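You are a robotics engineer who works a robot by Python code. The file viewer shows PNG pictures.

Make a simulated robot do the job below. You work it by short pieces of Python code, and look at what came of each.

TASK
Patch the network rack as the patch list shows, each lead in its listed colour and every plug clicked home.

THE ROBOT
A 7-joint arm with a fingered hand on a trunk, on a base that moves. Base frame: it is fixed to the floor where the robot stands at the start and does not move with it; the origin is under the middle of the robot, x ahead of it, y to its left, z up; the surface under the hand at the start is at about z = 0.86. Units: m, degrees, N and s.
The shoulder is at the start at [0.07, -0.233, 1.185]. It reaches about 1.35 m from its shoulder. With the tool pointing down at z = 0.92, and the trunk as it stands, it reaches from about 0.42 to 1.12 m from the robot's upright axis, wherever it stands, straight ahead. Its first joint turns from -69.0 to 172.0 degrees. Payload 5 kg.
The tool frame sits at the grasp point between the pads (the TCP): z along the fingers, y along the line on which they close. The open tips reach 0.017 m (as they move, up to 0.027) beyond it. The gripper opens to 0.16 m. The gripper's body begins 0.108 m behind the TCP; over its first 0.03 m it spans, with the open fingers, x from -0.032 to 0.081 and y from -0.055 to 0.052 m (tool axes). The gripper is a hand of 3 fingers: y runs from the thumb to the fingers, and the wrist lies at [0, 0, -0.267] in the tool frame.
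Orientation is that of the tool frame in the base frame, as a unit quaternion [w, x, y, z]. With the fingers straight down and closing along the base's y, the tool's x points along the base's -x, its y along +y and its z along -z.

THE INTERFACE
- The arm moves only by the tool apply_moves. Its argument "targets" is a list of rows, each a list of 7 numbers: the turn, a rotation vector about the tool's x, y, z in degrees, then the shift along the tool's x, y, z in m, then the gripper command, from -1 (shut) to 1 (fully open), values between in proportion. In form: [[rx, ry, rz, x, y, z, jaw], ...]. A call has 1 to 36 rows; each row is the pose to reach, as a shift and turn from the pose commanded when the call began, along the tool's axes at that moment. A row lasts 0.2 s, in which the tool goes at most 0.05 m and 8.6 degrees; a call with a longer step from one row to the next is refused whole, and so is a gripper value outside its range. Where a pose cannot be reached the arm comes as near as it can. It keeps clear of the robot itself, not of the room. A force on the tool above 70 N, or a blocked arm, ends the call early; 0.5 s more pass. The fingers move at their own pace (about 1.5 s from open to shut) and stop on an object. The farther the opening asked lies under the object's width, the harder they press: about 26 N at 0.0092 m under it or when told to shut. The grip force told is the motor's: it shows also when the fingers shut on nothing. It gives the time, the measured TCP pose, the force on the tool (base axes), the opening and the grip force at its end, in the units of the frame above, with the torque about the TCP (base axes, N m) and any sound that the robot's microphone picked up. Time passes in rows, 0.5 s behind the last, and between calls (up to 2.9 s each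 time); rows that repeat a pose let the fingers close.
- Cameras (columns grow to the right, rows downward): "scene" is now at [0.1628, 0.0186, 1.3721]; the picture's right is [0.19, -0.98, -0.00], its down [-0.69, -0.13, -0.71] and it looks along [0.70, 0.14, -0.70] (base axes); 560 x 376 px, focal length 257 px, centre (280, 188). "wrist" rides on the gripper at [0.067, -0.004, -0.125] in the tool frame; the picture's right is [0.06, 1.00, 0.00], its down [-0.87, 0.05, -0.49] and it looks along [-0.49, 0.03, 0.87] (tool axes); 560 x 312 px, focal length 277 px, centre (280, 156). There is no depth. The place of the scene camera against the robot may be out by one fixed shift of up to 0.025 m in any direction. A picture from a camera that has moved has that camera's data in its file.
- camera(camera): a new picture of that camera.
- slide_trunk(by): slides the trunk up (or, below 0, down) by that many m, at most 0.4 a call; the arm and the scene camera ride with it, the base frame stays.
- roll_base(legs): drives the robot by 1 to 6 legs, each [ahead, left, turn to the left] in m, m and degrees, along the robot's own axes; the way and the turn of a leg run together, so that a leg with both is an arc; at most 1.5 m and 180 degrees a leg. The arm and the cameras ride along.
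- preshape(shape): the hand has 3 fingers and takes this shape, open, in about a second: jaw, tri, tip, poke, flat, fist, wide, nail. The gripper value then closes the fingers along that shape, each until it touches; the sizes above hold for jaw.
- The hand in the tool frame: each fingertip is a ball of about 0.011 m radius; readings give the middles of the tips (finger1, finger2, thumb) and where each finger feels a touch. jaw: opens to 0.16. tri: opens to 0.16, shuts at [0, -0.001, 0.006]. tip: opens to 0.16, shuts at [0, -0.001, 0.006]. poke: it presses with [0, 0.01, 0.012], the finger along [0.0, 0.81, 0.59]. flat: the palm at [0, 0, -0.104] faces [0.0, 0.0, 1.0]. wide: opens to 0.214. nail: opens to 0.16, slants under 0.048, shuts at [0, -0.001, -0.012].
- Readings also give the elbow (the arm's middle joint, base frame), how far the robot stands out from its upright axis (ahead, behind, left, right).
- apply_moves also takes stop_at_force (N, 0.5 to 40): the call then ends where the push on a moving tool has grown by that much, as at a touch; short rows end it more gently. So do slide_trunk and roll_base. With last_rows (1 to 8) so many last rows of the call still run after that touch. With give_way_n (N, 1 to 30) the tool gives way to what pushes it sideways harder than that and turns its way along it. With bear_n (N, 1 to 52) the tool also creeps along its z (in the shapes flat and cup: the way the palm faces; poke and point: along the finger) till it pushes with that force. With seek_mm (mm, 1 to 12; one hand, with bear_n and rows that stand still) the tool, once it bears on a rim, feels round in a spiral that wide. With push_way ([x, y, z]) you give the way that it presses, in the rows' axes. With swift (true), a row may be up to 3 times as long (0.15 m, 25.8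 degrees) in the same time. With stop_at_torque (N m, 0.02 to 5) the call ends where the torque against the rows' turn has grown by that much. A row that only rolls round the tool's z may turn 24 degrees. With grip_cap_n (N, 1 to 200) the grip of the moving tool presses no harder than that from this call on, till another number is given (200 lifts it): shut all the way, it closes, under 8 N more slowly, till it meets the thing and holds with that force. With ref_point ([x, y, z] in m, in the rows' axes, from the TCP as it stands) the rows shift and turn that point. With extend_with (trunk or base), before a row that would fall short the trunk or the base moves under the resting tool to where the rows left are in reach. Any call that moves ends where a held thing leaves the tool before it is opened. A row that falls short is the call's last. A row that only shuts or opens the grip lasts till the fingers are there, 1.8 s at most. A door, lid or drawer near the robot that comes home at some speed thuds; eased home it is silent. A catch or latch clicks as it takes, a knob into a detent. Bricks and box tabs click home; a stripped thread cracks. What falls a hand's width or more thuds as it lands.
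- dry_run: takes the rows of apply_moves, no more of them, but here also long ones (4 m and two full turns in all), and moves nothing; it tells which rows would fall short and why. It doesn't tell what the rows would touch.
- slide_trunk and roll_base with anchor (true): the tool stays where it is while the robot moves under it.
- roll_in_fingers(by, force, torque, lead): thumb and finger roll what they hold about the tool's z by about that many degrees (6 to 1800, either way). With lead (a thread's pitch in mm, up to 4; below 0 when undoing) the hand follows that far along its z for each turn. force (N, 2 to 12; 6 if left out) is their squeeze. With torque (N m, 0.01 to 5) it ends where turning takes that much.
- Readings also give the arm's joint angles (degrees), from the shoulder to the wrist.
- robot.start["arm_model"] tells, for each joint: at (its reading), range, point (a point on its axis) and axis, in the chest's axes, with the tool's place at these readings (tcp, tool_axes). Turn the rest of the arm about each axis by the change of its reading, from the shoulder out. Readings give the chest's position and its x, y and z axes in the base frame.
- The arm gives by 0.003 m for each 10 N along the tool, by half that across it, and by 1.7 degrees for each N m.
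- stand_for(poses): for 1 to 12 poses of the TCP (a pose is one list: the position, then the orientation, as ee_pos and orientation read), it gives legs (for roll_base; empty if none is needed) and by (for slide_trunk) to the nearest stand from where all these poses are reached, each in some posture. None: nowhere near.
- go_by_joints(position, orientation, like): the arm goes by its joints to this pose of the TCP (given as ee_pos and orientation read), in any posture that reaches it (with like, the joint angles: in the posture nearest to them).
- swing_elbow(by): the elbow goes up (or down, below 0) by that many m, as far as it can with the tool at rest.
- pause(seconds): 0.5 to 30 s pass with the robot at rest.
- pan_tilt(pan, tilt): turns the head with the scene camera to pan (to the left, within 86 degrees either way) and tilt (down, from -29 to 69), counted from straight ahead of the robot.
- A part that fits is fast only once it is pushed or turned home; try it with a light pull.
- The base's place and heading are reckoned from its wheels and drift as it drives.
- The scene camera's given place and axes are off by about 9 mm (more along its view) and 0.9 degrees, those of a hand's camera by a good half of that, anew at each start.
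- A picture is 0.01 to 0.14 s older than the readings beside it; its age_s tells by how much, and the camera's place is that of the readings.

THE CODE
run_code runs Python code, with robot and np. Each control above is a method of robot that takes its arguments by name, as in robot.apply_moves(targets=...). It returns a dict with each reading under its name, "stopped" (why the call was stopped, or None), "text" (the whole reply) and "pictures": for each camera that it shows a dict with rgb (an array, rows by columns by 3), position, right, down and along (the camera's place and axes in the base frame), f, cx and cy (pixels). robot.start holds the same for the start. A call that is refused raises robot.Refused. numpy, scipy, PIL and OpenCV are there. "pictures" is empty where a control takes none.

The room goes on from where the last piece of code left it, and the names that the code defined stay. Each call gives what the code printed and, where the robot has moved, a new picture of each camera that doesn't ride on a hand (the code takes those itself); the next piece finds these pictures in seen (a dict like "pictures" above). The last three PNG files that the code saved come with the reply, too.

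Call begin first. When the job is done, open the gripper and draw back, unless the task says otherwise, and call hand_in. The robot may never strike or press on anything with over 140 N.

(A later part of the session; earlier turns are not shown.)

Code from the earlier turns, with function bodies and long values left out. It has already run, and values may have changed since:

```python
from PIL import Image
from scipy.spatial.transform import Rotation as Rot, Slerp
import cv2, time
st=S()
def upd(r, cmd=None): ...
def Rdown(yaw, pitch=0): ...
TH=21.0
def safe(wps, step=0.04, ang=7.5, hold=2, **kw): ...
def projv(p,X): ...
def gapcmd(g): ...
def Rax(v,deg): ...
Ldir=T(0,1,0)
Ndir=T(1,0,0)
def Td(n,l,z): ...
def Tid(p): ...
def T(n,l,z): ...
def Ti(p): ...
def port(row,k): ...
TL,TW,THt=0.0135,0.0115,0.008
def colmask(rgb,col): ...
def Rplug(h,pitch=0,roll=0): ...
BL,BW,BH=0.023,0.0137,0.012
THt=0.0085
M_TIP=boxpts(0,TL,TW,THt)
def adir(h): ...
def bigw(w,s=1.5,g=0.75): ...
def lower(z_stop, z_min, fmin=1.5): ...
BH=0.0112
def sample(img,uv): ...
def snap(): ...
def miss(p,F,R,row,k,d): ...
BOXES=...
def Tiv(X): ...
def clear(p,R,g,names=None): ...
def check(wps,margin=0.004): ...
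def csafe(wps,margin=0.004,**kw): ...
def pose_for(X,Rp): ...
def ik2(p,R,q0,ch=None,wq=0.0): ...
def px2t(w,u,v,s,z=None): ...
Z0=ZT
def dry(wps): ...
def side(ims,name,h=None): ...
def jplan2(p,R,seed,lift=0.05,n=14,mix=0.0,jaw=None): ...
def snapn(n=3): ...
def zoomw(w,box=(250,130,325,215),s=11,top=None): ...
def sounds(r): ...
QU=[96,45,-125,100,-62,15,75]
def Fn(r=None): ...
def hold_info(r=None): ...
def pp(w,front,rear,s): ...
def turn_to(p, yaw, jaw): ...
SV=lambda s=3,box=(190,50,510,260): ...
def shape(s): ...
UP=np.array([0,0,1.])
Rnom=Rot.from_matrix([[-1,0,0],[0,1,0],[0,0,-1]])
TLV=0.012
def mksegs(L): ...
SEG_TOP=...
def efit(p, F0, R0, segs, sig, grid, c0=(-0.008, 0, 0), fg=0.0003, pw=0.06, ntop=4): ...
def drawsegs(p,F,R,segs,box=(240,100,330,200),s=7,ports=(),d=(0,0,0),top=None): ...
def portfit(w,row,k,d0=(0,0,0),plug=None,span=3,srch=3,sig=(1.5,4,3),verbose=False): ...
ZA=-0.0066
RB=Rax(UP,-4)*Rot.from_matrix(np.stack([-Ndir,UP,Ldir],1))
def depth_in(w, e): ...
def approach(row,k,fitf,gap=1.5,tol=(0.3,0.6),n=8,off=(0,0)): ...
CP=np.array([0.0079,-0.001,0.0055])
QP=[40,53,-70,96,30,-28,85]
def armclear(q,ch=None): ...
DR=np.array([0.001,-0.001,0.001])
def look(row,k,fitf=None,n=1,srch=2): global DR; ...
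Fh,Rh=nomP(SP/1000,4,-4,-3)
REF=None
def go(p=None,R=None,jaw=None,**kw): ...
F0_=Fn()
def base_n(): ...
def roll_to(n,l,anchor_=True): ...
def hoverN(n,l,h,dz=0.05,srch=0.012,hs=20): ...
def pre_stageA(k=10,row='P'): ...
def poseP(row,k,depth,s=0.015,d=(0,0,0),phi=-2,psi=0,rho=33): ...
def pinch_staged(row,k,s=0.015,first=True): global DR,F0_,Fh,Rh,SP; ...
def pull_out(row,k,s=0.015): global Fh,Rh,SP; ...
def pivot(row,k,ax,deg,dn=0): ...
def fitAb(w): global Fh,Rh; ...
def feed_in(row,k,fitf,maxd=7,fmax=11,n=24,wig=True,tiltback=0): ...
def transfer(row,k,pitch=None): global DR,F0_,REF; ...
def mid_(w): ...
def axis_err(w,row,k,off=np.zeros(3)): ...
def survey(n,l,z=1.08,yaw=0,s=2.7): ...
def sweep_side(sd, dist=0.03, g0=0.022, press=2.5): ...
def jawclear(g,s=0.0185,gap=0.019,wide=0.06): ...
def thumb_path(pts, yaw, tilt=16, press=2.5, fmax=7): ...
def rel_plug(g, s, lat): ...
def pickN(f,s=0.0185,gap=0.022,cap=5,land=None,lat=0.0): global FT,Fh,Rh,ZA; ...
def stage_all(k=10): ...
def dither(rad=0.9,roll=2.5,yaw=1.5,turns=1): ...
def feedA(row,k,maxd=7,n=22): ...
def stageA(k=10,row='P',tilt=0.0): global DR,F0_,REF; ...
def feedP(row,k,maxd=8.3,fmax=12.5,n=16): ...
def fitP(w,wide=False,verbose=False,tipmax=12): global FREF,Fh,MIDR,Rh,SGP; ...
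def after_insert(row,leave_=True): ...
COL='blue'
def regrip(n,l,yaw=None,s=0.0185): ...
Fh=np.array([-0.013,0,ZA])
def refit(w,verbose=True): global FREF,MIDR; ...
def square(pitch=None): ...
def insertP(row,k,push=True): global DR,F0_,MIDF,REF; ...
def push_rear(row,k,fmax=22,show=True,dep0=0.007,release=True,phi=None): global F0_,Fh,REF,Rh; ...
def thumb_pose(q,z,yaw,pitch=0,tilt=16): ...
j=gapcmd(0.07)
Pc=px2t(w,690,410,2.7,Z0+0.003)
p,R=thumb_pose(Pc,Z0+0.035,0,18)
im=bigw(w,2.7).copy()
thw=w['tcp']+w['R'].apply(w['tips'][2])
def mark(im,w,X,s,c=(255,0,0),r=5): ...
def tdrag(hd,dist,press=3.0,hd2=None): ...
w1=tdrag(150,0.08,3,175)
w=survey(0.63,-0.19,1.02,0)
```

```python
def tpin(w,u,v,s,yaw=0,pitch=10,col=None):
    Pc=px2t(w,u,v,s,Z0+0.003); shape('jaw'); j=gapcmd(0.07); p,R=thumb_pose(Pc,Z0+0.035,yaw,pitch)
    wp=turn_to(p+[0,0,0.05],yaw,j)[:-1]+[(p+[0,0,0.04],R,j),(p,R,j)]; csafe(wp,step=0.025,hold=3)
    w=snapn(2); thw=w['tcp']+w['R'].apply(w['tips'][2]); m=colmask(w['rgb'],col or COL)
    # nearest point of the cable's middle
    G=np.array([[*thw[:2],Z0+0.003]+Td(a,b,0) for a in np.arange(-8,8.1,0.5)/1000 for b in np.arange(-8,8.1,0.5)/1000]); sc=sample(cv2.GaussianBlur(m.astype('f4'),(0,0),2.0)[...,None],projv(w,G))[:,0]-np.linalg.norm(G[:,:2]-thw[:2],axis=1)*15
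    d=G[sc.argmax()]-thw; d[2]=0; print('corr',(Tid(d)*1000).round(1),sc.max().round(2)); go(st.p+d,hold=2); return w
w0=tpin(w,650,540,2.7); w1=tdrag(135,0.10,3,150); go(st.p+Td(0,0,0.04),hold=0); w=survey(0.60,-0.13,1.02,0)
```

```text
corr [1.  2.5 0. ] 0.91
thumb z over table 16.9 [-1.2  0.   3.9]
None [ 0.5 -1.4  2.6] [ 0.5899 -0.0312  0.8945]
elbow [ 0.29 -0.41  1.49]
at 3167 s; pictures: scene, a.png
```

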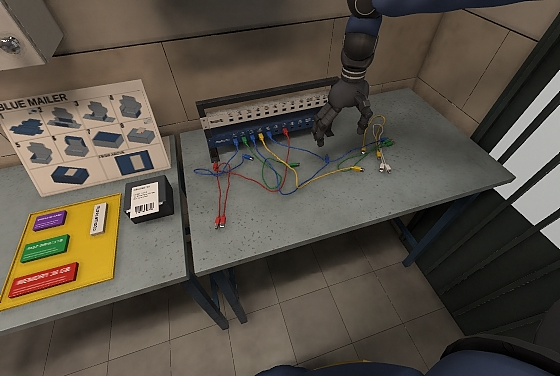

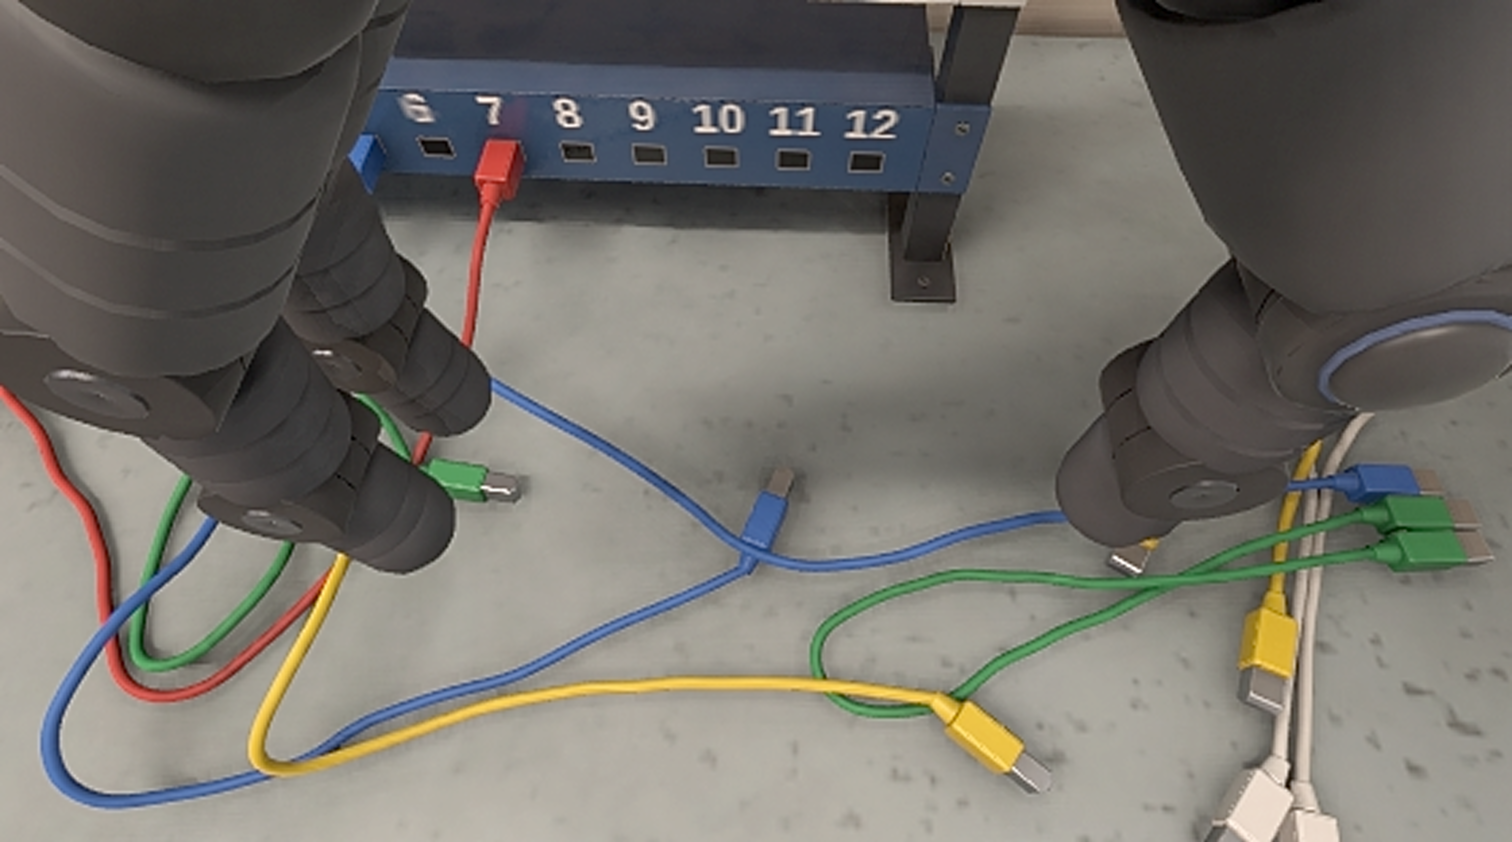

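```python
print(pp(w,(773,494),(752,542),2.7), px2t(w,680,495,2.7), px2t(w,850,560,2.7))
```

```text
(np.float64(0.6586), np.float64(-0.1371), np.float64(-19.6)) [ 0.6562 -0.0985  0.8656] [ 0.6316 -0.1687  0.8656]
at 3167 s; pictures: none, as the robot has not moved
```

```python
def cable_up(w,uv1,uv2,s,col=None,gap=0.016,flip_=None,lift=0.05):
    a=px2t(w,*uv1,s,Z0+0.003); b=px2t(w,*uv2,s,Z0+0.003); P=(a+b)/2; yaw=np.degrees(np.arctan2(*(a-b)[[1,0]])); print(P,yaw)
    shape('nail'); C=T(P[0],P[1],Z0+0.025); wp=turn_to(C+[0,0,0.04],yaw,gapcmd(gap)); wp.append((C,wp[-1][1],gapcmd(gap))); csafe(wp,hold=3); w=snapn(2); m=colmask(w['rgb'],col or COL)
    ts=np.arange(-10,10.1,0.5)/1000; G=np.array([[[*w['tcp'][:2],Z0+0.003]+adir(yaw+90)*t+adir(yaw)*u for u in(-0.006,0,0.006)] for t in ts])
    sc=sample(cv2.GaussianBlur(m.astype('f4'),(0,0),2.0)[...,None],projv(w,G.reshape(-1,3)))[:,0].reshape(-1,3).mean(1)-abs(ts)*15; t=ts[sc.argmax()]; print('corr',t,sc.max().round(2))
    go(st.p+adir(yaw+90)*t+[0,0,0]); st.p=st.p+[0,0,w['tcp'][2]-st.p[2]]; lower(Z0+0.006,Z0-0.005,2.5); print('z',st.pm[2]); hold_info()
    upd(robot.apply_moves(targets=[[0,0,0,0,0,0,-1]]*8,grip_cap_n=3,bear_n=3)); st.jaw=-1; hold_info(); go(st.p+[0,0,lift],step=0.01,hold=2); hold_info(); return snapn(2)
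w1=cable_up(w,(630,460),(700,510),2.7); side([bigw(w1,2)],'a.png'); side([SV()],'b.png')
```

```text
[ 0.6618 -0.0911  0.863 ] 56.068281104807134
corr 0.01 0.68
z 0.8617
gap 0.017 F 0.2 [ 18.4  18.6 -21.3] []
gap 0.0 F 2.7 [ 5.6  5.4 -9.6] []
gap 0.0 F 2.4 [ 4.6  5.4 -9.6] []
at 3183 s; pictures: scene, a.png, b.png
```

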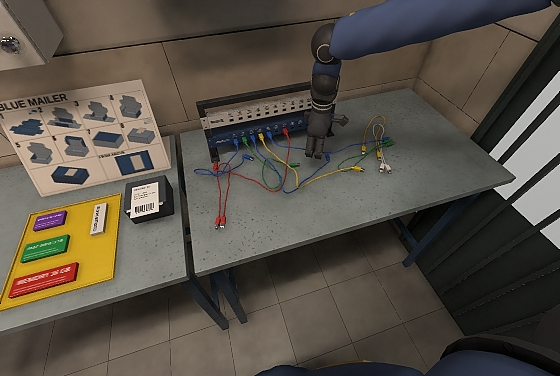

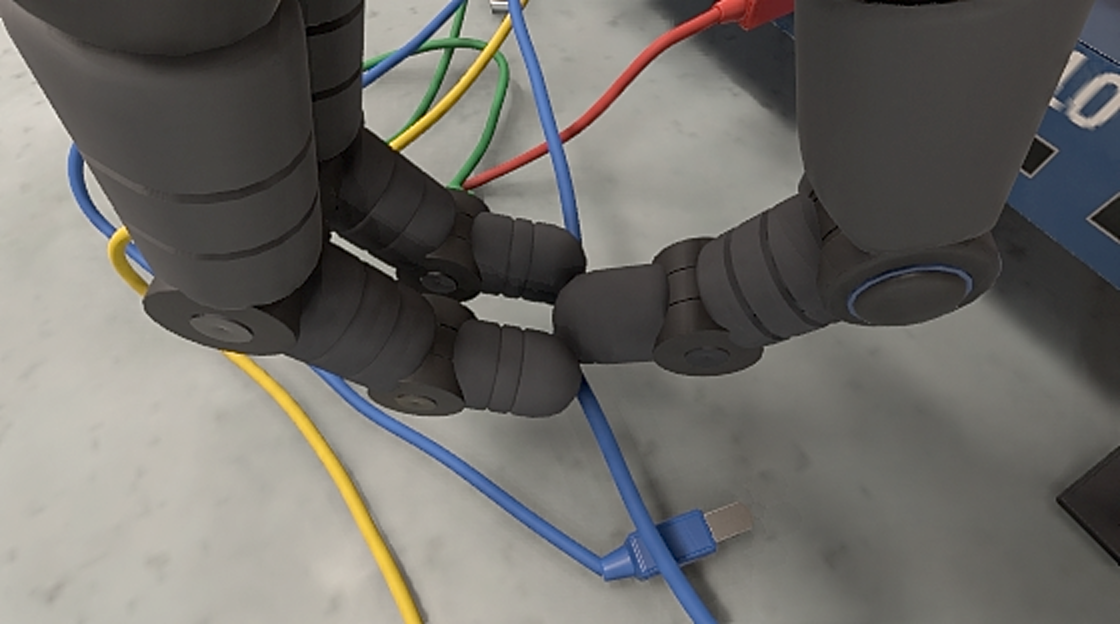

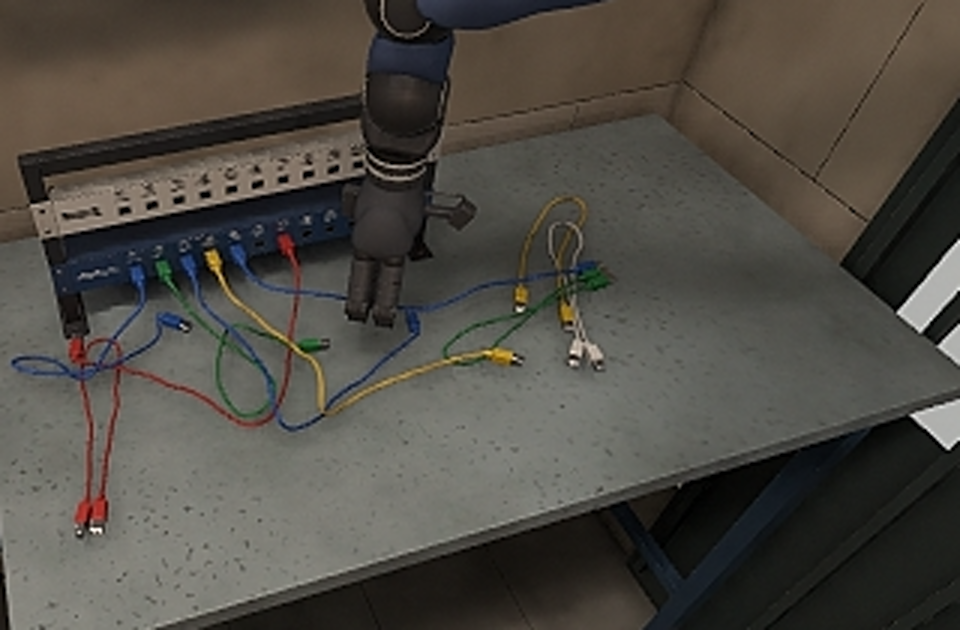

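```python
print(Ti(st.p)); R=Rdown(TH+62)
csafe([(T(0.708,-0.105,0.912),R,-1),(T(0.71,-0.105,0.875),R,-1)],step=0.012); w1=snap(); go(jaw=gapcmd(0.02),hold=4); go(st.p+Td(-0.01,0,0.05),hold=1); go(st.p+Td(-0.04,0,0.03),hold=0); w=survey(0.61,-0.13,1.01,0)
```

```text
[ 0.6527 -0.0857  0.9112]
Traceback (most recent call last):
  File "code320", line 2, in <module>
    csafe([(T(0.708,-0.105,0.912),R,-1),(T(0.71,-0.105,0.875),R,-1)],step=0.012); w1=snap(); go(jaw=gapcmd(0.02),hold=4); go(st.p+Td(-0.01,0,0.05),hold=1); go(st.p+Td(-0.04,0,0.03),hold=0); w=survey(0.61,-0.13,1.01,0)
    ~~~~~^^^^^^^^^^^^^^^^^^^^^^^^^^^^^^^^^^^^^^^^^^^^^^^^^^^^^^^^^^^^^^^^^^^^^^^
  File "code62", line 41, in csafe
    if c[0]<margin: raise RuntimeError('clearance %s'%(c,))
                    ^^^^^^^^^^^^^^^^^^^^^^^^^^^^^^^^^^^^^^^
RuntimeError: clearance (-0.0045, 'table', 6)
at 3183 s; pictures: none, as the robot has not moved
```

```python
NT=[k for k in BOXES if k!='table']; print(clear(T(0.71,-0.105,0.875),R,0.02,NT),clear(T(0.708,-0.105,0.912),R,0.02,NT))
safe([(T(0.706,-0.105,0.912),R,-1),(T(0.708,-0.105,0.875),R,-1)],step=0.012,stop_at_force=6); w1=snap(); go(jaw=gapcmd(0.02),hold=4); go(st.p+Td(-0.004,0,0.05),hold=1); go(st.p+Td(-0.04,0,0.03),hold=0); w=survey(0.61,-0.13,1.01,0)
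```

```text
(-0.0003915935358303896, 'switch') (0.0016384844646103076, 'switch')
elbow [ 0.3  -0.4   1.48]
at 3195 s; pictures: scene, a.png
```

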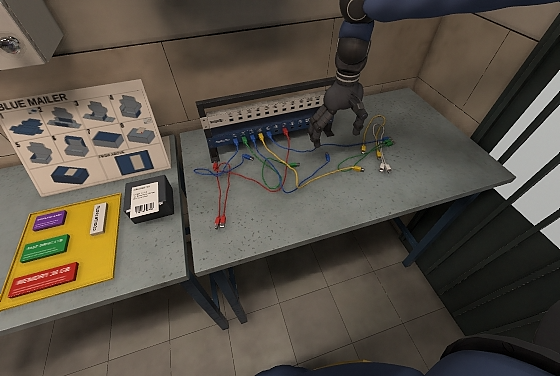

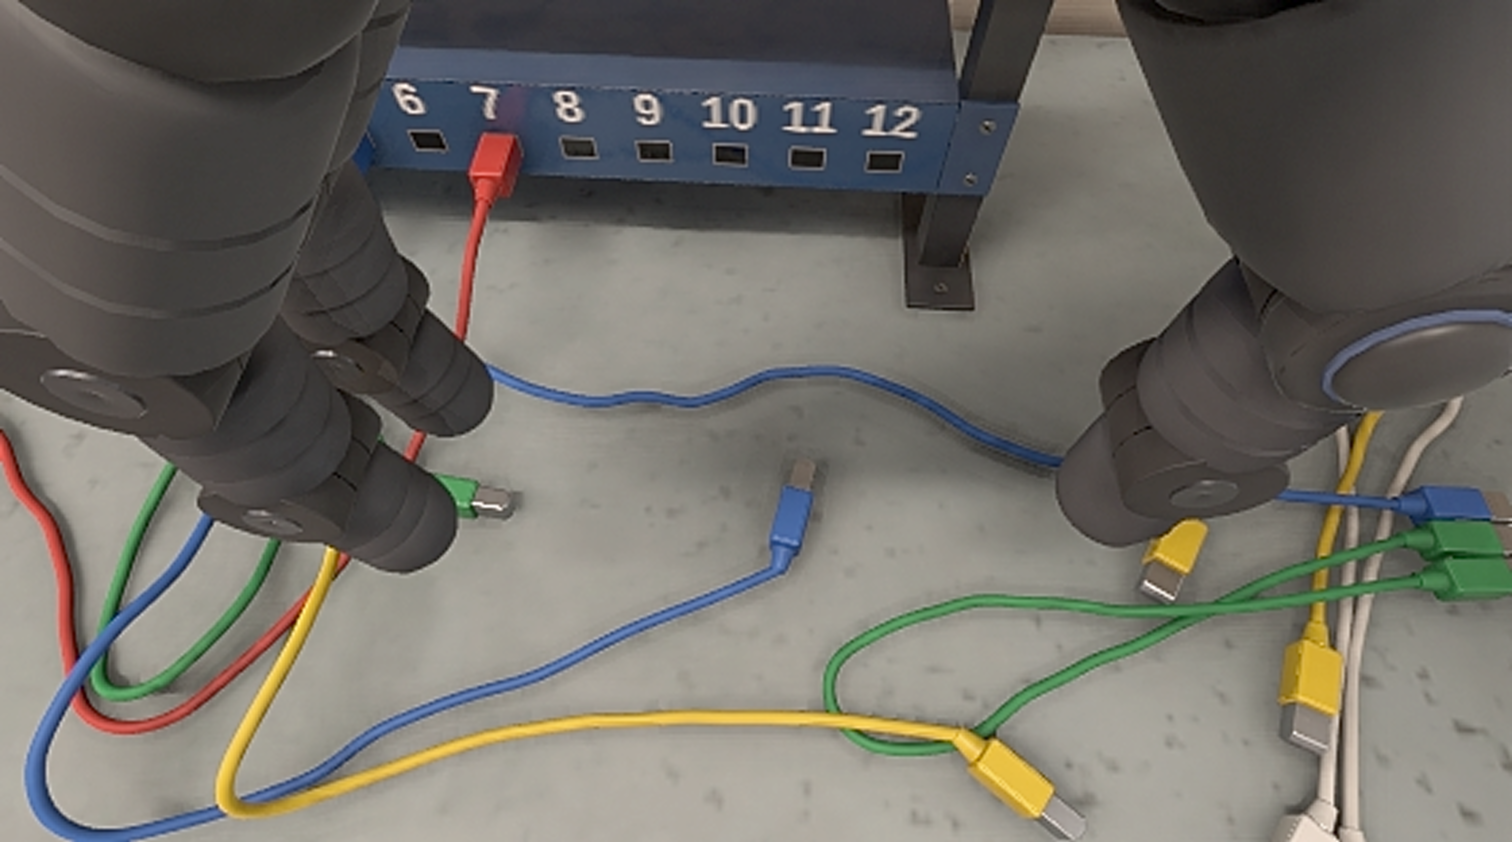

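```python
g=pp(w,(797,490),(785,540),2.7); print(g); w,f=hoverN(*g); side([zoomw(w,(200,110,370,280),5,230)],'a.png'); print(f, RB.as_matrix().round(2), Rnom.as_matrix().round(2), ZA, BW,BH,BL,TL,TLV,CP)
```

```text
(np.float64(0.6683), np.float64(-0.1409), np.float64(-10.7))
flat (0.6667, -0.1417, -11.4, 884.2, 0) side (0.6657, -0.1417, -11.9, 912.0, 90)
(0.6657, -0.1417, -11.9, 912.0, 90) [[-0.96  0.   -0.29]
 [-0.29  0.    0.96]
 [ 0.    1.    0.  ]] [[-1.  0.  0.]
 [ 0.  1.  0.]
 [ 0.  0. -1.]] -0.0066 0.0137 0.0112 0.023 0.0135 0.012 [ 0.0079 -0.001   0.0055]
at 3197 s; pictures: scene, a.png
```

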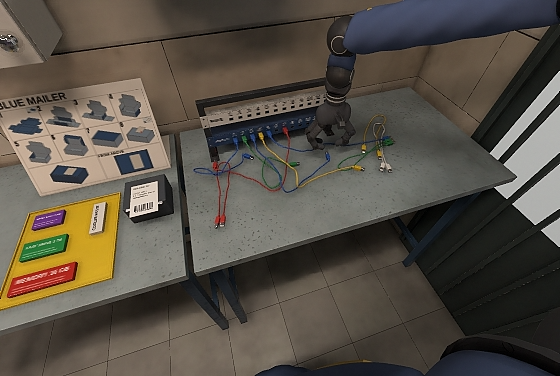

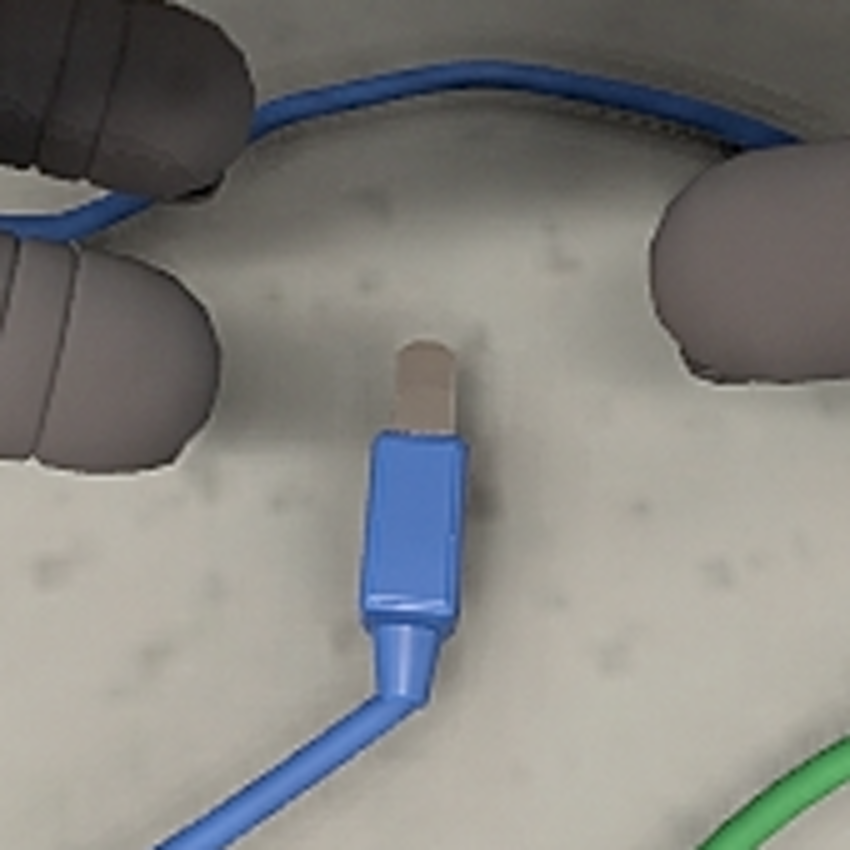

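```python
print([ [np.round(np.array(x)*1000,2).tolist() if np.ndim(x) else x for x in s] for s in SEG_TOP]); print(QP,QU)
```

```text
[[[[1.5, 5.75, 4.25], [2.69, 5.75, 4.25], [3.88, 5.75, 4.25], [5.06, 5.75, 4.25], [6.25, 5.75, 4.25], [7.44, 5.75, 4.25], [8.62, 5.75, 4.25], [9.81, 5.75, 4.25], [11.0, 5.75, 4.25]], 1], [[[1.5, -5.75, 4.25], [2.69, -5.75, 4.25], [3.88, -5.75, 4.25], [5.06, -5.75, 4.25], [6.25, -5.75, 4.25], [7.44, -5.75, 4.25], [8.62, -5.75, 4.25], [9.81, -5.75, 4.25], [11.0, -5.75, 4.25]], 1], [[[12.0, -4.5, 4.25], [12.0, -3.37, 4.25], [12.0, -2.25, 4.25], [12.0, -1.13, 4.25], [12.0, 0.0, 4.25], [12.0, 1.13, 4.25], [12.0, 2.25, 4.25], [12.0, 3.38, 4.25], [12.0, 4.5, 4.25]], 0.7], [[[-0.3, -4.5, 5.3], [-0.3, -3.37, 5.3], [-0.3, -2.25, 5.3], [-0.3, -1.13, 5.3], [-0.3, 0.0, 5.3], [-0.3, 1.13, 5.3], [-0.3, 2.25, 5.3], [-0.3, 3.38, 5.3], [-0.3, 4.5, 5.3]], 1], [[[-22.7, -5.0, 5.3], [-22.7, -3.75, 5.3], [-22.7, -2.5, 5.3], [-22.7, -1.25, 5.3], [-22.7, 0.0, 5.3], [-22.7, 1.25, 5.3], [-22.7, 2.5, 5.3], [-22.7, 3.75, 5.3], [-22.7, 5.0, 5.3]], 0.7], [[[-21.0, 6.7, 4.9], [-19.5, 6.7, 4.9], [-18.0, 6.7, 4.9], [-16.5, 6.7, 4.9], [-15.0, 6.7, 4.9], [-13.5, 6.7, 4.9], [-12.0, 6.7, 4.9], [-10.5, 6.7, 4.9], [-9.0, 6.7, 4.9], [-7.5, 6.7, 4.9], [-6.0, 6.7, 4.9], [-4.5, 6.7, 4.9], [-3.0, 6.7, 4.9], [-1.5, 6.7, 4.9]], 1], [[[-21.0, -6.7, 4.9], [-19.5, -6.7, 4.9], [-18.0, -6.7, 4.9], [-16.5, -6.7, 4.9], [-15.0, -6.7, 4.9], [-13.5, -6.7, 4.9], [-12.0, -6.7, 4.9], [-10.5, -6.7, 4.9], [-9.0, -6.7, 4.9], [-7.5, -6.7, 4.9], [-6.0, -6.7, 4.9], [-4.5, -6.7, 4.9], [-3.0, -6.7, 4.9], [-1.5, -6.7, 4.9]], 1]]
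[40, 53, -70, 96, 30, -28, 85] [96, 45, -125, 100, -62, 15, 75]
at 3197 s; pictures: none, as the robot has not moved
```

```python
RnomB=Rot.from_matrix(np.array([[-1,0,0],[0,0,1],[0,1,0]],float).T); ZB=ZA-0.00125
SEG_B=mksegs([((1.5,-5.75,4.1),(8.5,-5.75,4.1),8,1),((1.5,-5.75,-4.1),(8.5,-5.75,-4.1),8,1),((12,-5,-2),(12,-5,2),6,0.4),((-0.3,-6.55,-3.6),(-0.3,-6.55,3.6),9,1),((-22.7,-6.55,-4),(-22.7,-6.55,4),9,0.7),((-21,-6.15,5.45),(-1.5,-6.15,5.45),14,1),((-21,-6.15,-5.45),(-1.5,-6.15,-5.45),14,1)])
def fitB(w,wide=False,verbose=False):
    global Fh,Rh
    a=(RnomB.inv()*Rh).as_euler('ZYX',degrees=True)[1]; F0=np.array([Fh[0],Fh[1],ZB]); R0=RnomB*Rot.from_euler('y',a,degrees=True)
    ar=np.arange; g=[ar(-2,2.1,1),[0],ar(-2,2.1,0.66),[0],ar(-6,6.1,3),[0]] if wide else [[-0.8,0,0.8],[0],[-0.6,0,0.6],[0],[-2,0,2],[0]]
    Fh,Rh,sc,v=efit(w,F0,R0,SEG_B,(2,0.4,2,2,5,1.5),g,ntop=3 if wide else 2)
    if verbose: print('side fit %.2f'%sc,(Fh*1000).round(1),(RnomB.inv()*Rh).as_euler('ZYX',degrees=True).round(1)*[1,-1,1])
    return sc
def fitBb(w):
    global Fh,Rh
    Fh,Rh,sc,v=efit(w,Fh,Rh,SEG_B[3:],(1.0,0.1,0.5,0.5,1.5,0.5),[[-1,0],[0],[0],[0],[0],[0]],ntop=1); return sc
def pickB(f,**kw):
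    global Fh,Rh
    w=pickN(f,**kw); a=np.array(Image.open('a.png')); Fh,Rh=np.array([Fh[0],Fh[1],ZB]),RnomB; fitB(w,True,True); side([a,drawsegs(w,Fh,Rh,SEG_B,box=(230,95,340,235),s=3,top=230)],'a.png'); return w
w=pickB(f)
```

```text
corr [-2.1  1.8  0. ] (0.6644, -0.142, -12.1, 1079.0, 90)
down z 0.8577 [-0.8  0.   3.1] gap 0.0224 F 0.1 [ 22.5  20.7 -23.1] [[15.0, 22.0, -2.0], [-16.0, 20.0, -2.0], [-0.0, -23.0, -1.0]]
gap 0.0057 F 4.9 [  5.4  14.7 -18.5] [[13.0, 2.0, -7.0], [-16.0, 8.0, -10.0], [1.0, -10.0, -12.0]]
gap 0.0048 F 4.3 [  6.7  14.7 -17.7] [[12.0, -1.0, -9.0], [-16.0, 6.0, -13.0], [1.0, -9.0, -12.0]]
side fit 8.84 [-19.8   0.9  -8.2] [-1.8  6.7 -0.4]
at 3211 s; pictures: scene, a.png
```

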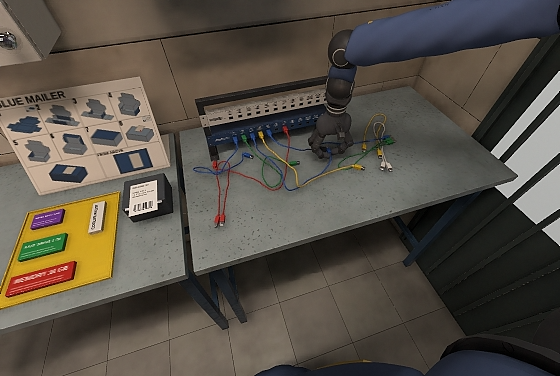

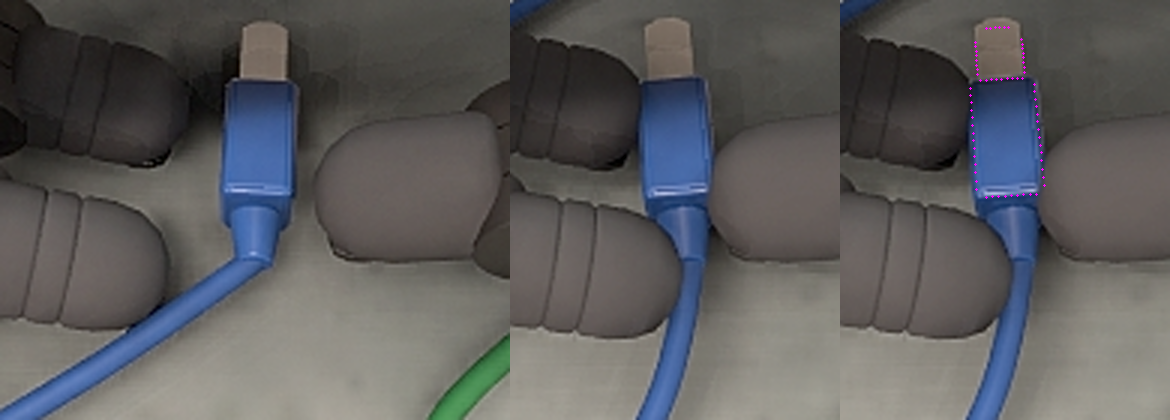

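```python
go(jaw=-1,hold=2,grip_cap_n=10)
safe([(st.p+[0,0,0.05],st.R,-1)],step=0.02); safe(turn_to(T(0.66,-0.15,0.985),0,-1),step=0.025)
QB=[62,33,-87,41,0,97,63]
p,Rt=pose_for(port('P',12)-Ndir*0.07-Rplug(0).apply([TL,0,0]),Rplug(0,0,0)); print(Ti(p))
wp=jplan2(p,Rt,QB,lift=0.0); print(dry(wp)); print(check(wp)); print(st.r['joint angles'])
wp2=[(st.p+(p-st.p)*t,Rot.from_rotvec((Rt*st.R.inv()).as_rotvec()*t)*st.R,-1) for t in np.linspace(0,1,7)[1:]]; print(dry(wp2),check(wp2))
```

```text
[ 0.6785 -0.1588  1.0139]
every row is in reach
fingertips at the last pose, as now bent (base frame): [[0.651, 0.035, 1.023], [0.679, 0.047, 1.026], [0.662, 0.038, 0.997]]
(0.048, 'bar', 11)
[108.0, 50.9, -119.5, 98.9, -73.0, 8.2, 46.0]
every row is in reach
fingertips at the last pose, as now bent (base frame): [[0.651, 0.035, 1.023], [0.679, 0.047, 1.026], [0.662, 0.038, 0.997]] (0.0531, 'panel', 17)
at 3214 s; pictures: scene
```

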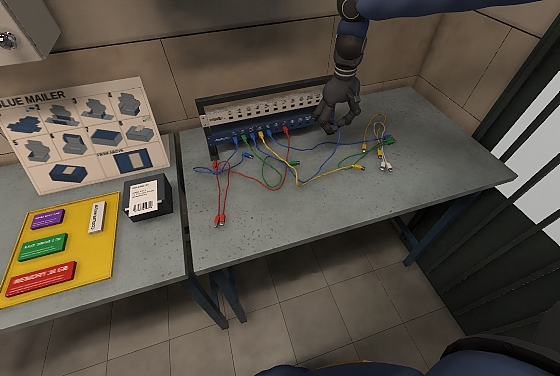

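```python
q,e,pts=ik2(p,Rt,np.array(QB,float)); print(q.round(),e,Tiv(np.array(pts)).round(2),armclear(q))
for i in range(0,len(wp),4):
    csafe(wp[i:i+4],step=0.025,hold=0); print(st.r['joint angles'],Ti(st.r['elbow']).round(2),'%.3f'%armclear(st.r['joint angles']))
go(hold=2); hold_info(); w=snapn(2); fitB(w,True,True); side([bigw(w,2),drawsegs(w,Fh,Rh,SEG_B,box=(230,95,340,235),s=3,top=230)],'a.png')
```

```text
[ 65.  61. -85.  68. -32.  85.  44.] 9.860432242709202e-06 [[-0.04  0.12  1.37]
 [-0.04  0.03  1.37]
 [ 0.03 -0.12  1.33]
 [ 0.23 -0.45  1.24]
 [ 0.63 -0.44  1.09]
 [ 0.69 -0.43  1.01]
 [ 0.69 -0.37  1.01]] 0.10091177997496008
[102.0, 57.6, -114.7, 87.1, -65.4, 35.0, 38.2] [ 0.28 -0.43  1.42] 0.274
[90.6, 61.0, -107.1, 77.2, -56.7, 59.5, 35.1] [ 0.26 -0.44  1.36] 0.216
[73.2, 61.9, -91.9, 70.8, -45.1, 77.5, 36.9] [ 0.24 -0.45  1.28] 0.143
[64.7, 60.7, -82.9, 67.8, -41.4, 84.1, 36.1] [ 0.24 -0.44  1.24] 0.107
gap 0.0034 F 10.7 [  6.7  14.8 -16.6] [[10.0, 1.0, -8.0], [-16.0, 5.0, -13.0], [1.0, -7.0, -11.0]]
side fit 10.04 [-20.    0.2  -8.1] [ 0.3  2.6 -0.9]
at 3220 s; pictures: scene, a.png
```

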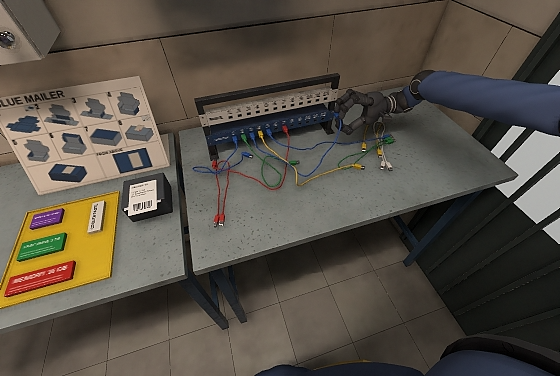

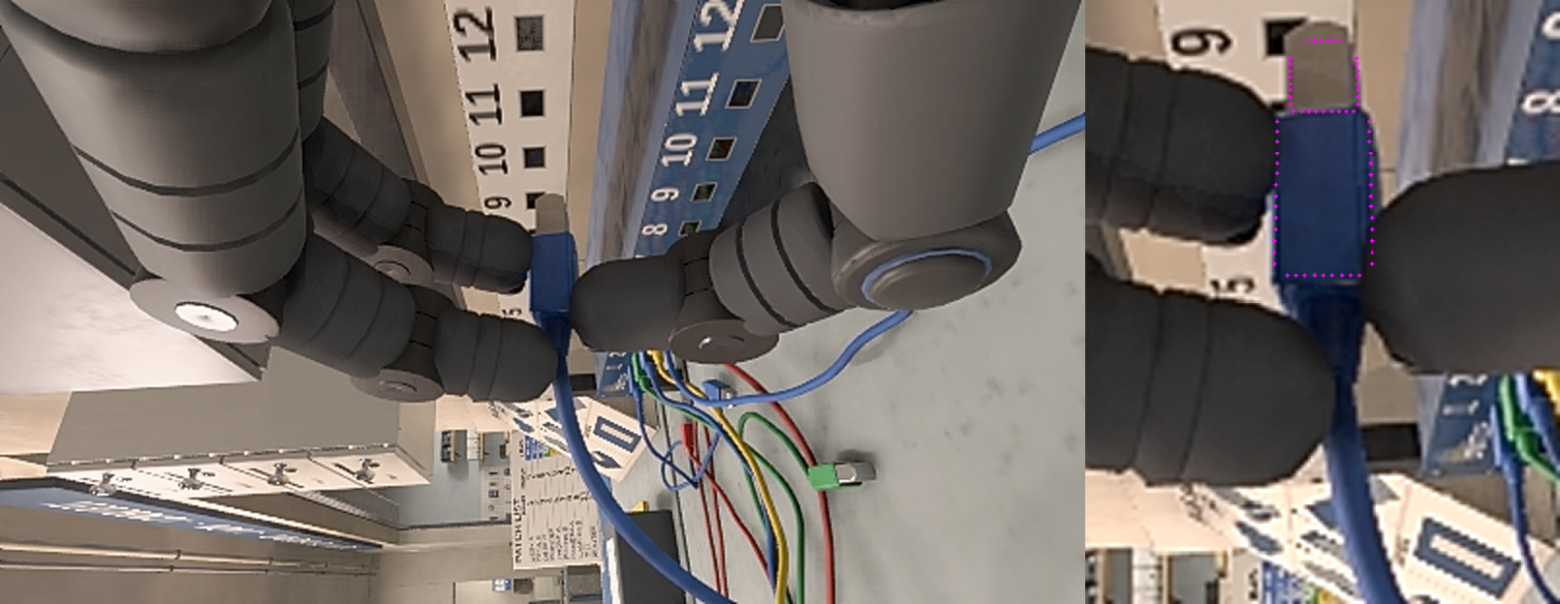

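```python
def poseB(row,k,gap,tilt=0.0):
    a=(RnomB.inv()*Rh).as_euler('ZYX',degrees=True); Rt=Rax(UP,-tilt)*Rax(Ldir,-a[1])*Rax(Ndir,-a[2]*0.5)*RB_(); return port(row,k)+Td(*DR)-Ndir*gap-Rt.apply(Fh+Rh.apply([TL,0,0])),Rt
RB_=lambda: Rot.from_matrix(np.array([-Ndir,UP,Ldir]).T)
DR=np.array([0.001,-0.001,0.001]); p,Rt=poseB('P',12,0.025); csafe([(p,Rt,-1)],step=0.015,hold=3,stop_at_force=4); w=snapn(2); fitB(w,True,True)
d,q_=portfit(w,'P',12,DR,(Fh,Rh),srch=7,sig=(4,6,6),span=4); print(d*1000,q_); print(miss(w,Fh,Rh,'P',12,d))
side([bigw(w,1.8),drawsegs(w,Fh,Rh,SEG_B,box=(230,40,340,200),s=4,top=230,ports=[('P',k) for k in(9,10,11,12)],d=d)],'a.png')
```

```text
side fit 10.72 [-19.9   0.   -8.2] [ 0.3  2.2 -1. ]
[ 2.2716 -3.2127  1.8842] (np.float64(1.3455316061307243), np.float64(36.467598800305964))
(array([ 0.0274, -0.0035,  0.0021]), array([ 0.2905, -0.4045, -0.2072]))
at 3223 s; pictures: scene, a.png
```

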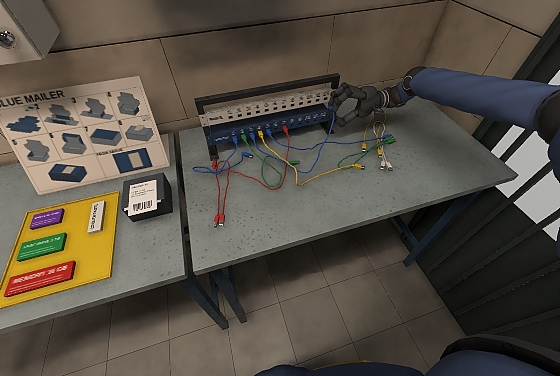

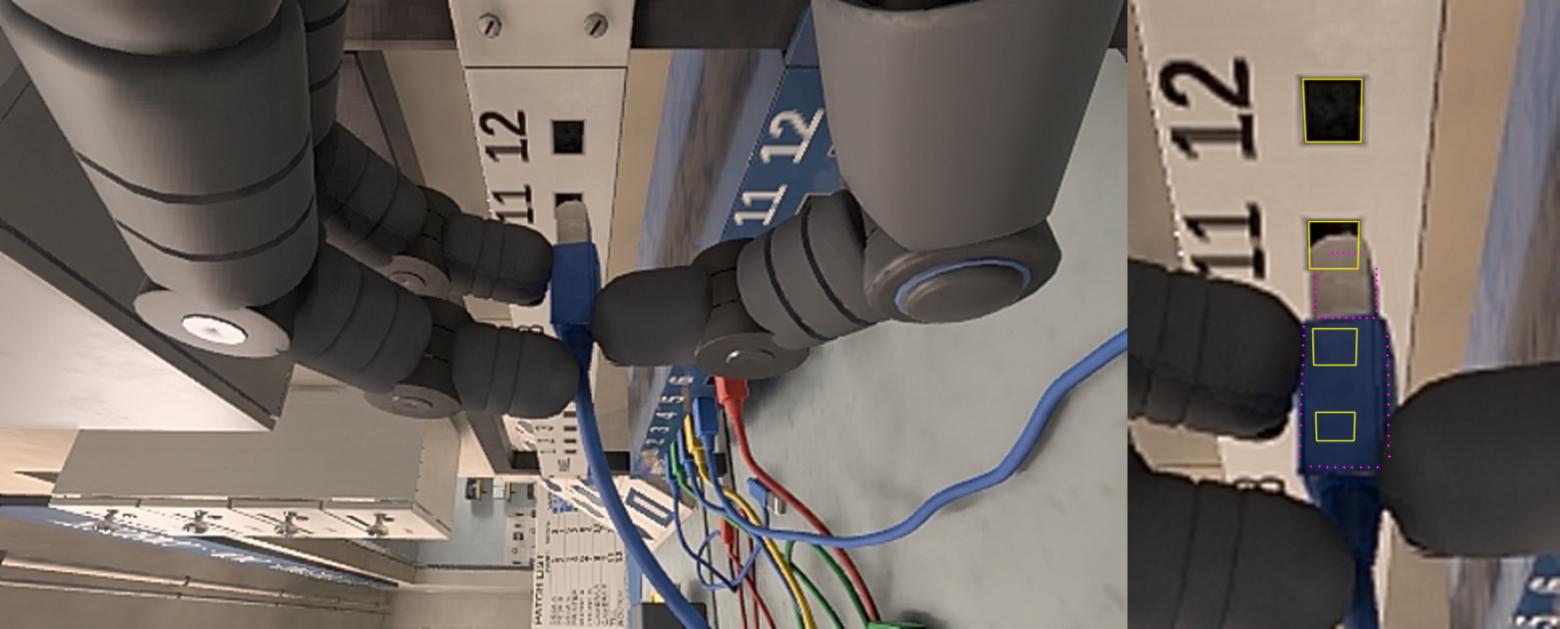

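```python
DR=d
def feedB(row,k,maxd=7,n=22):
    log=[]; res='n'; f=Fn()-F0_; dep=-2; stuck=0; e=np.zeros(3); tb=False; cap=10
    for i in range(n):
        if f[0]>-3.5: sd=np.clip(np.where(abs(f[1:])>0.7,f[1:],0)*0.3,-0.8,0.8)+(np.clip([0,e[2]*0.5],-0.4,0.4) if dep<0.5 and i else 0)
        else: sd=np.clip(np.where(abs(f[1:])>1.5,f[1:],0)*0.15,-0.5,0.5)
        dn=1.3
        if f[0]<-5 and dep<4.3:
            stuck+=1; dither(roll=2.5 if stuck%2 else -3.5); log.append('d'); dn=0.9 if f[0]>-13.5 else 0
            if f[0]<-7.5 and cap<15: cap=15; go(jaw=-1,hold=1,grip_cap_n=cap)
        if dep>4.8 and not tb: pivot(row,k,UP,-2); tb=True
        r=go(st.p+Td(dn,*sd)/1000,hold=2); f=Fn()-F0_; w,e,ang=look(row,k,fitBb if f[0]<-5 else None)
        dep=depth_in(w,e) if f[0]<-1.5 else -e[0]
        log.append('%.1f(%.1f,%.1f)F%s%s'%(dep,e[1],e[2],np.round(f,1).tolist(),sounds(r) or ''))
        if dep>maxd: res='deep'; break
        if f[0]<-5 and dep<0.4: res='rim'; break
        if f[0]<-(16 if dep<4.3 or cap>10 else 12) or stuck>6: res='force'; break
    print(' '.join(log),res); return w,dep,res
def stageB(k=12,row='P'):
    global DR,F0_,REF
    REF=None
    for t in range(2):
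        F0_=Fn(); p,Rt=poseB(row,k,0.012); go(p,Rt,step=0.01,hold=3,stop_at_force=5); look(row,k,None,srch=4)
        approach(row,k,fitB,tol=(0.6,0.3)); F0_=Fn(); w,dep,res=feedB(row,k)
        if dep>4.8 or t: break
        go(st.p-Ndir*0.013,hold=2); go(jaw=-1,hold=2,grip_cap_n=10); fitB(snapn(2),True,True)
    hold_info(); return w,dep,res
w,dep,res=stageB(); side([bigw(w,1.5),drawsegs(w,Fh,Rh,SEG_B,box=(230,60,340,200),s=4,top=230,ports=[('P',12)],d=DR)],'a.png')
```

```text
approach [11.8, -0.4, 0.1] [3.0, 0.4, -0.4] [1.4, -0.1, -0.4] [1.6, -0.1, -0.5] [1.6, -0.1, -0.5] [1.6, -0.1, -0.5] [2.2, 0.1, 0.6] [1.0, -0.3, -0.7] [-0.5  2.2  0. ]
-0.2(-0.3,0.3)F[0.0, 0.4, -0.2] 0.5(0.1,0.0)F[-2.4, 0.2, 0.7] 0.4(0.4,0.2)F[-3.3, 0.5, 1.0] 0.4(0.4,1.1)F[-7.2, 0.0, 1.1] rim
side fit 9.45 [-20.3   0.4  -8.2] [-0.8  3.2 -0.8]
approach [10.8, 0.4, 0.8] [3.2, -1.0, -1.3] [1.7, -1.1, -0.7] [1.8, -0.1, 0.3] [1.5, -0.5, 0.3] [1.3, -0.6, 0.3] [1.1, 0.3, 0.3] [-0.   0.5 -0.5]
-0.3(1.1,-0.8)F[-0.3, -0.5, -0.7] -0.2(1.4,-0.1)F[-0.9, 0.1, -0.1] 0.9(0.6,0.8)F[-5.8, 0.1, -0.0] d 0.9(0.5,0.8)F[-6.8, 0.7, 0.9] d 0.9(-0.1,0.2)F[-8.0, 0.4, -0.1] d 0.7(-0.3,0.6)F[-9.9, 2.3, 0.8] d 0.5(-0.6,-0.1)F[-14.8, 3.2, 0.4] d 0.2(-1.5,-0.2)F[-8.7, 1.2, 2.2] rim
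gap 0.0008 F 15.2 [  5.2  14.2 -17.1] [[11.0, -2.0, -5.0], [-15.0, 6.0, -13.0], [1.0, -8.0, -7.0]]
at 3263 s; pictures: scene, a.png
```

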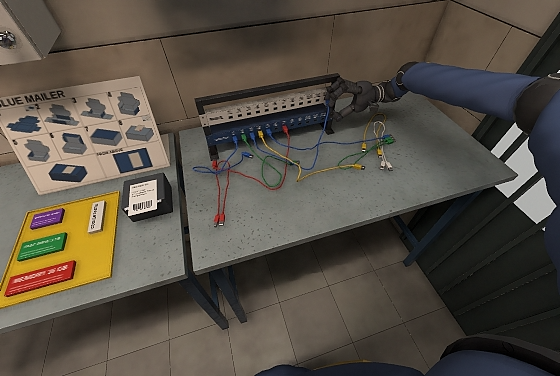

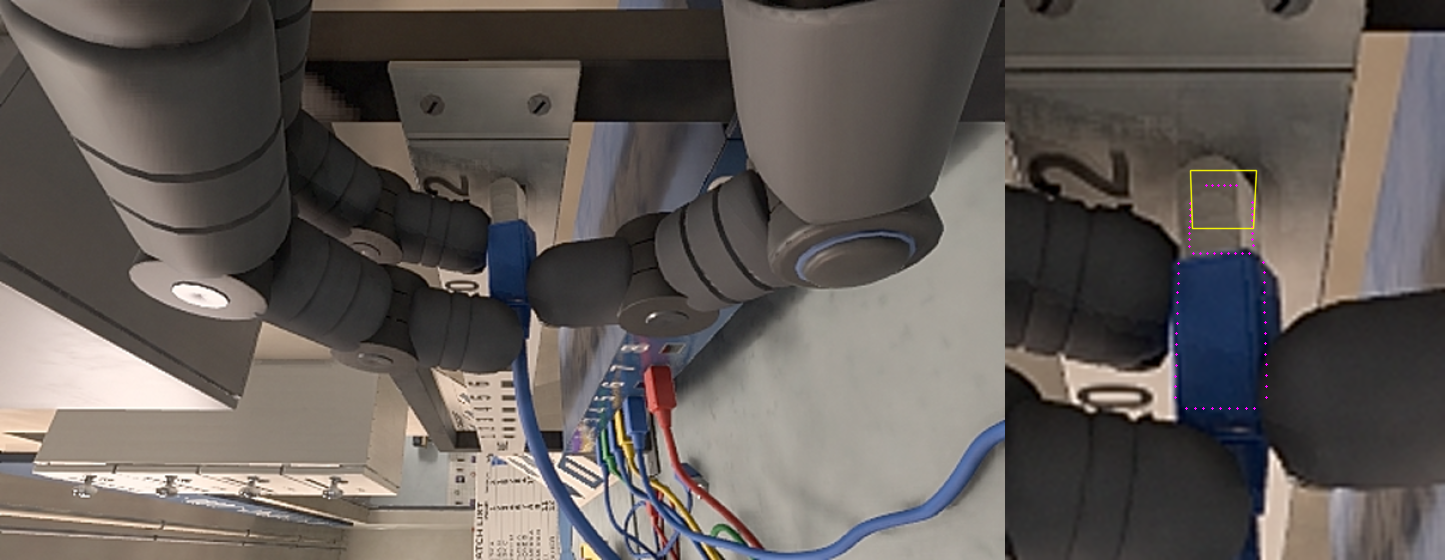

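```python
go(st.p-Ndir*0.02,step=0.008,hold=2); go(jaw=-1,hold=3,grip_cap_n=8); hold_info(); w=snapn(3); fitB(w,True,True)
side([zoomw(w,(240,90,330,200),8,200),drawsegs(w,Fh,Rh,SEG_B,box=(240,90,330,200),s=8,top=200)],'a.png'); print(TW,THt,M_TIP.shape,(M_TIP*1000).round(1).tolist())
```

```text
gap 0.0011 F 8.9 [  4.7  14.2 -17.1] [[11.0, -0.0, -4.0], [-15.0, 7.0, -13.0], [1.0, -9.0, -8.0]]
side fit 8.99 [-18.6   1.2  -8.2] [-1.6  5.3 -0.4]
0.0115 0.0085 (8, 3) [[0.0, -5.8, -4.2], [0.0, -5.8, 4.2], [0.0, 5.8, -4.2], [0.0, 5.8, 4.2], [13.5, -5.8, -4.2], [13.5, -5.8, 4.2], [13.5, 5.8, -4.2], [13.5, 5.8, 4.2]]
at 3265 s; pictures: scene, a.png
```

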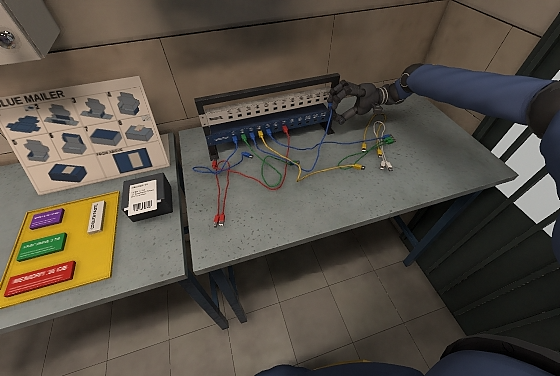

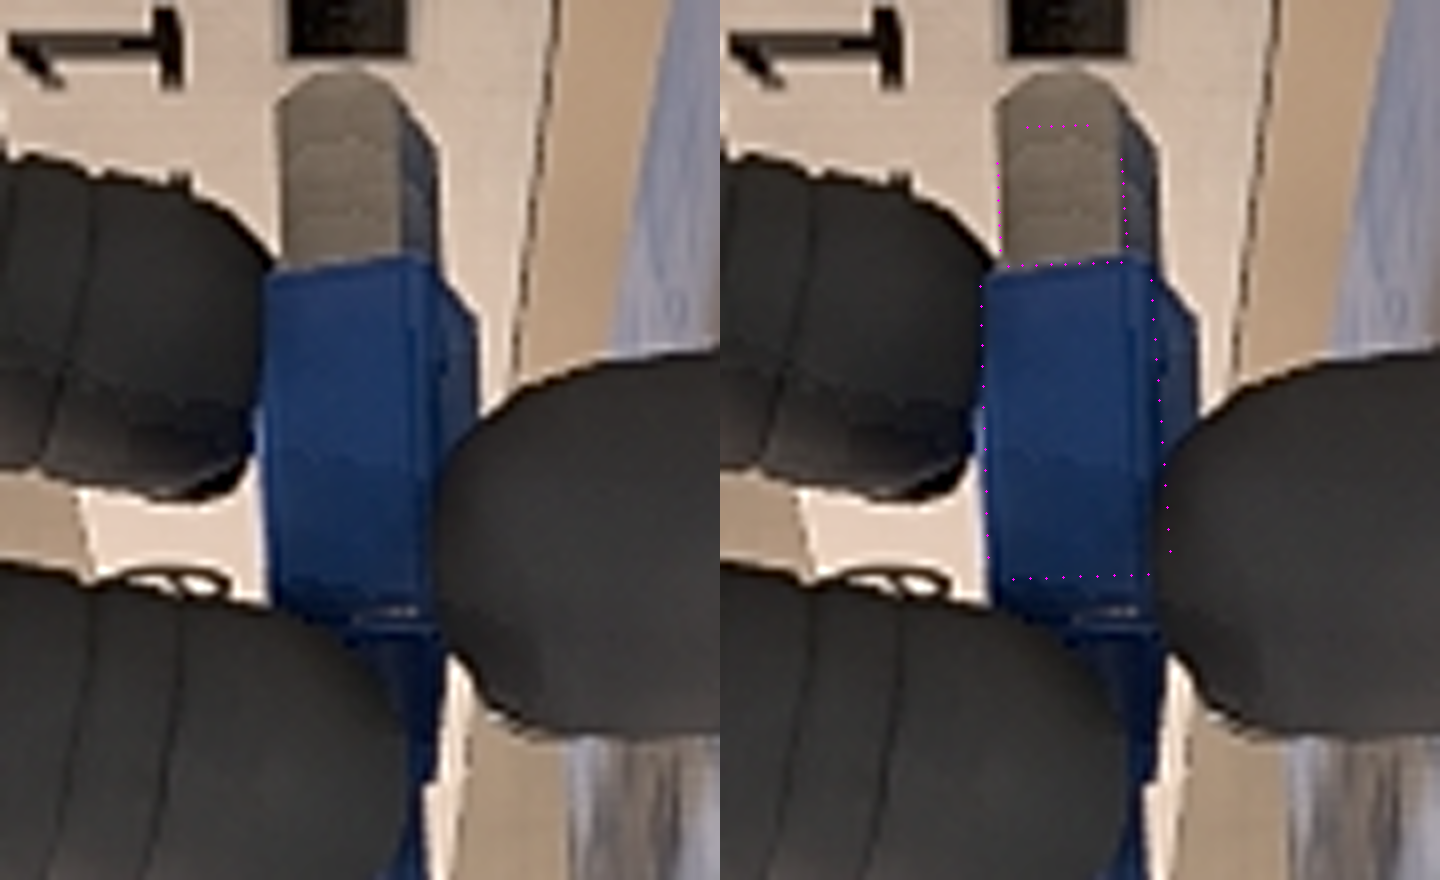

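```python
go(st.p+Td(-0.06,0,0),step=0.02,hold=0)
wp=jplan2(T(0.64,-0.14,0.97),Rdown(TH),QU,lift=0.0); print(dry(wp)[:30],check(wp)); csafe(wp,step=0.025,hold=1)
Rt=Rax(Ndir,-30)*Rdown(TH); print(Tid(Rt.apply([0,0,-1])))
safe([(T(0.635,-0.135,0.92),Rt,-1),(T(0.64,-0.13,0.885),Rt,-1)],step=0.02); w=snap(); st.p=st.p+[0,0,w['tcp'][2]-st.p[2]]; lower(Z0+0.018,Z0+0.004,1.5); print(st.pm[2],Fn()); hold_info(); w=snapn(2); side([bigw(w,2),SV(2.5)],'a.png')
```

```text
every row is in reach
fingerti (0.0513, 'panel', 10)
[-0.     0.5    0.866]
0.8748 [-0.552  -0.1864  2.34  ]
gap 0.0011 F 8.1 [  5.7  12.8 -16.9] [[11.0, -0.0, -2.0], [-14.0, 5.0, -14.0], [0.0, -8.0, -8.0]]
at 3277 s; pictures: scene, a.png
```

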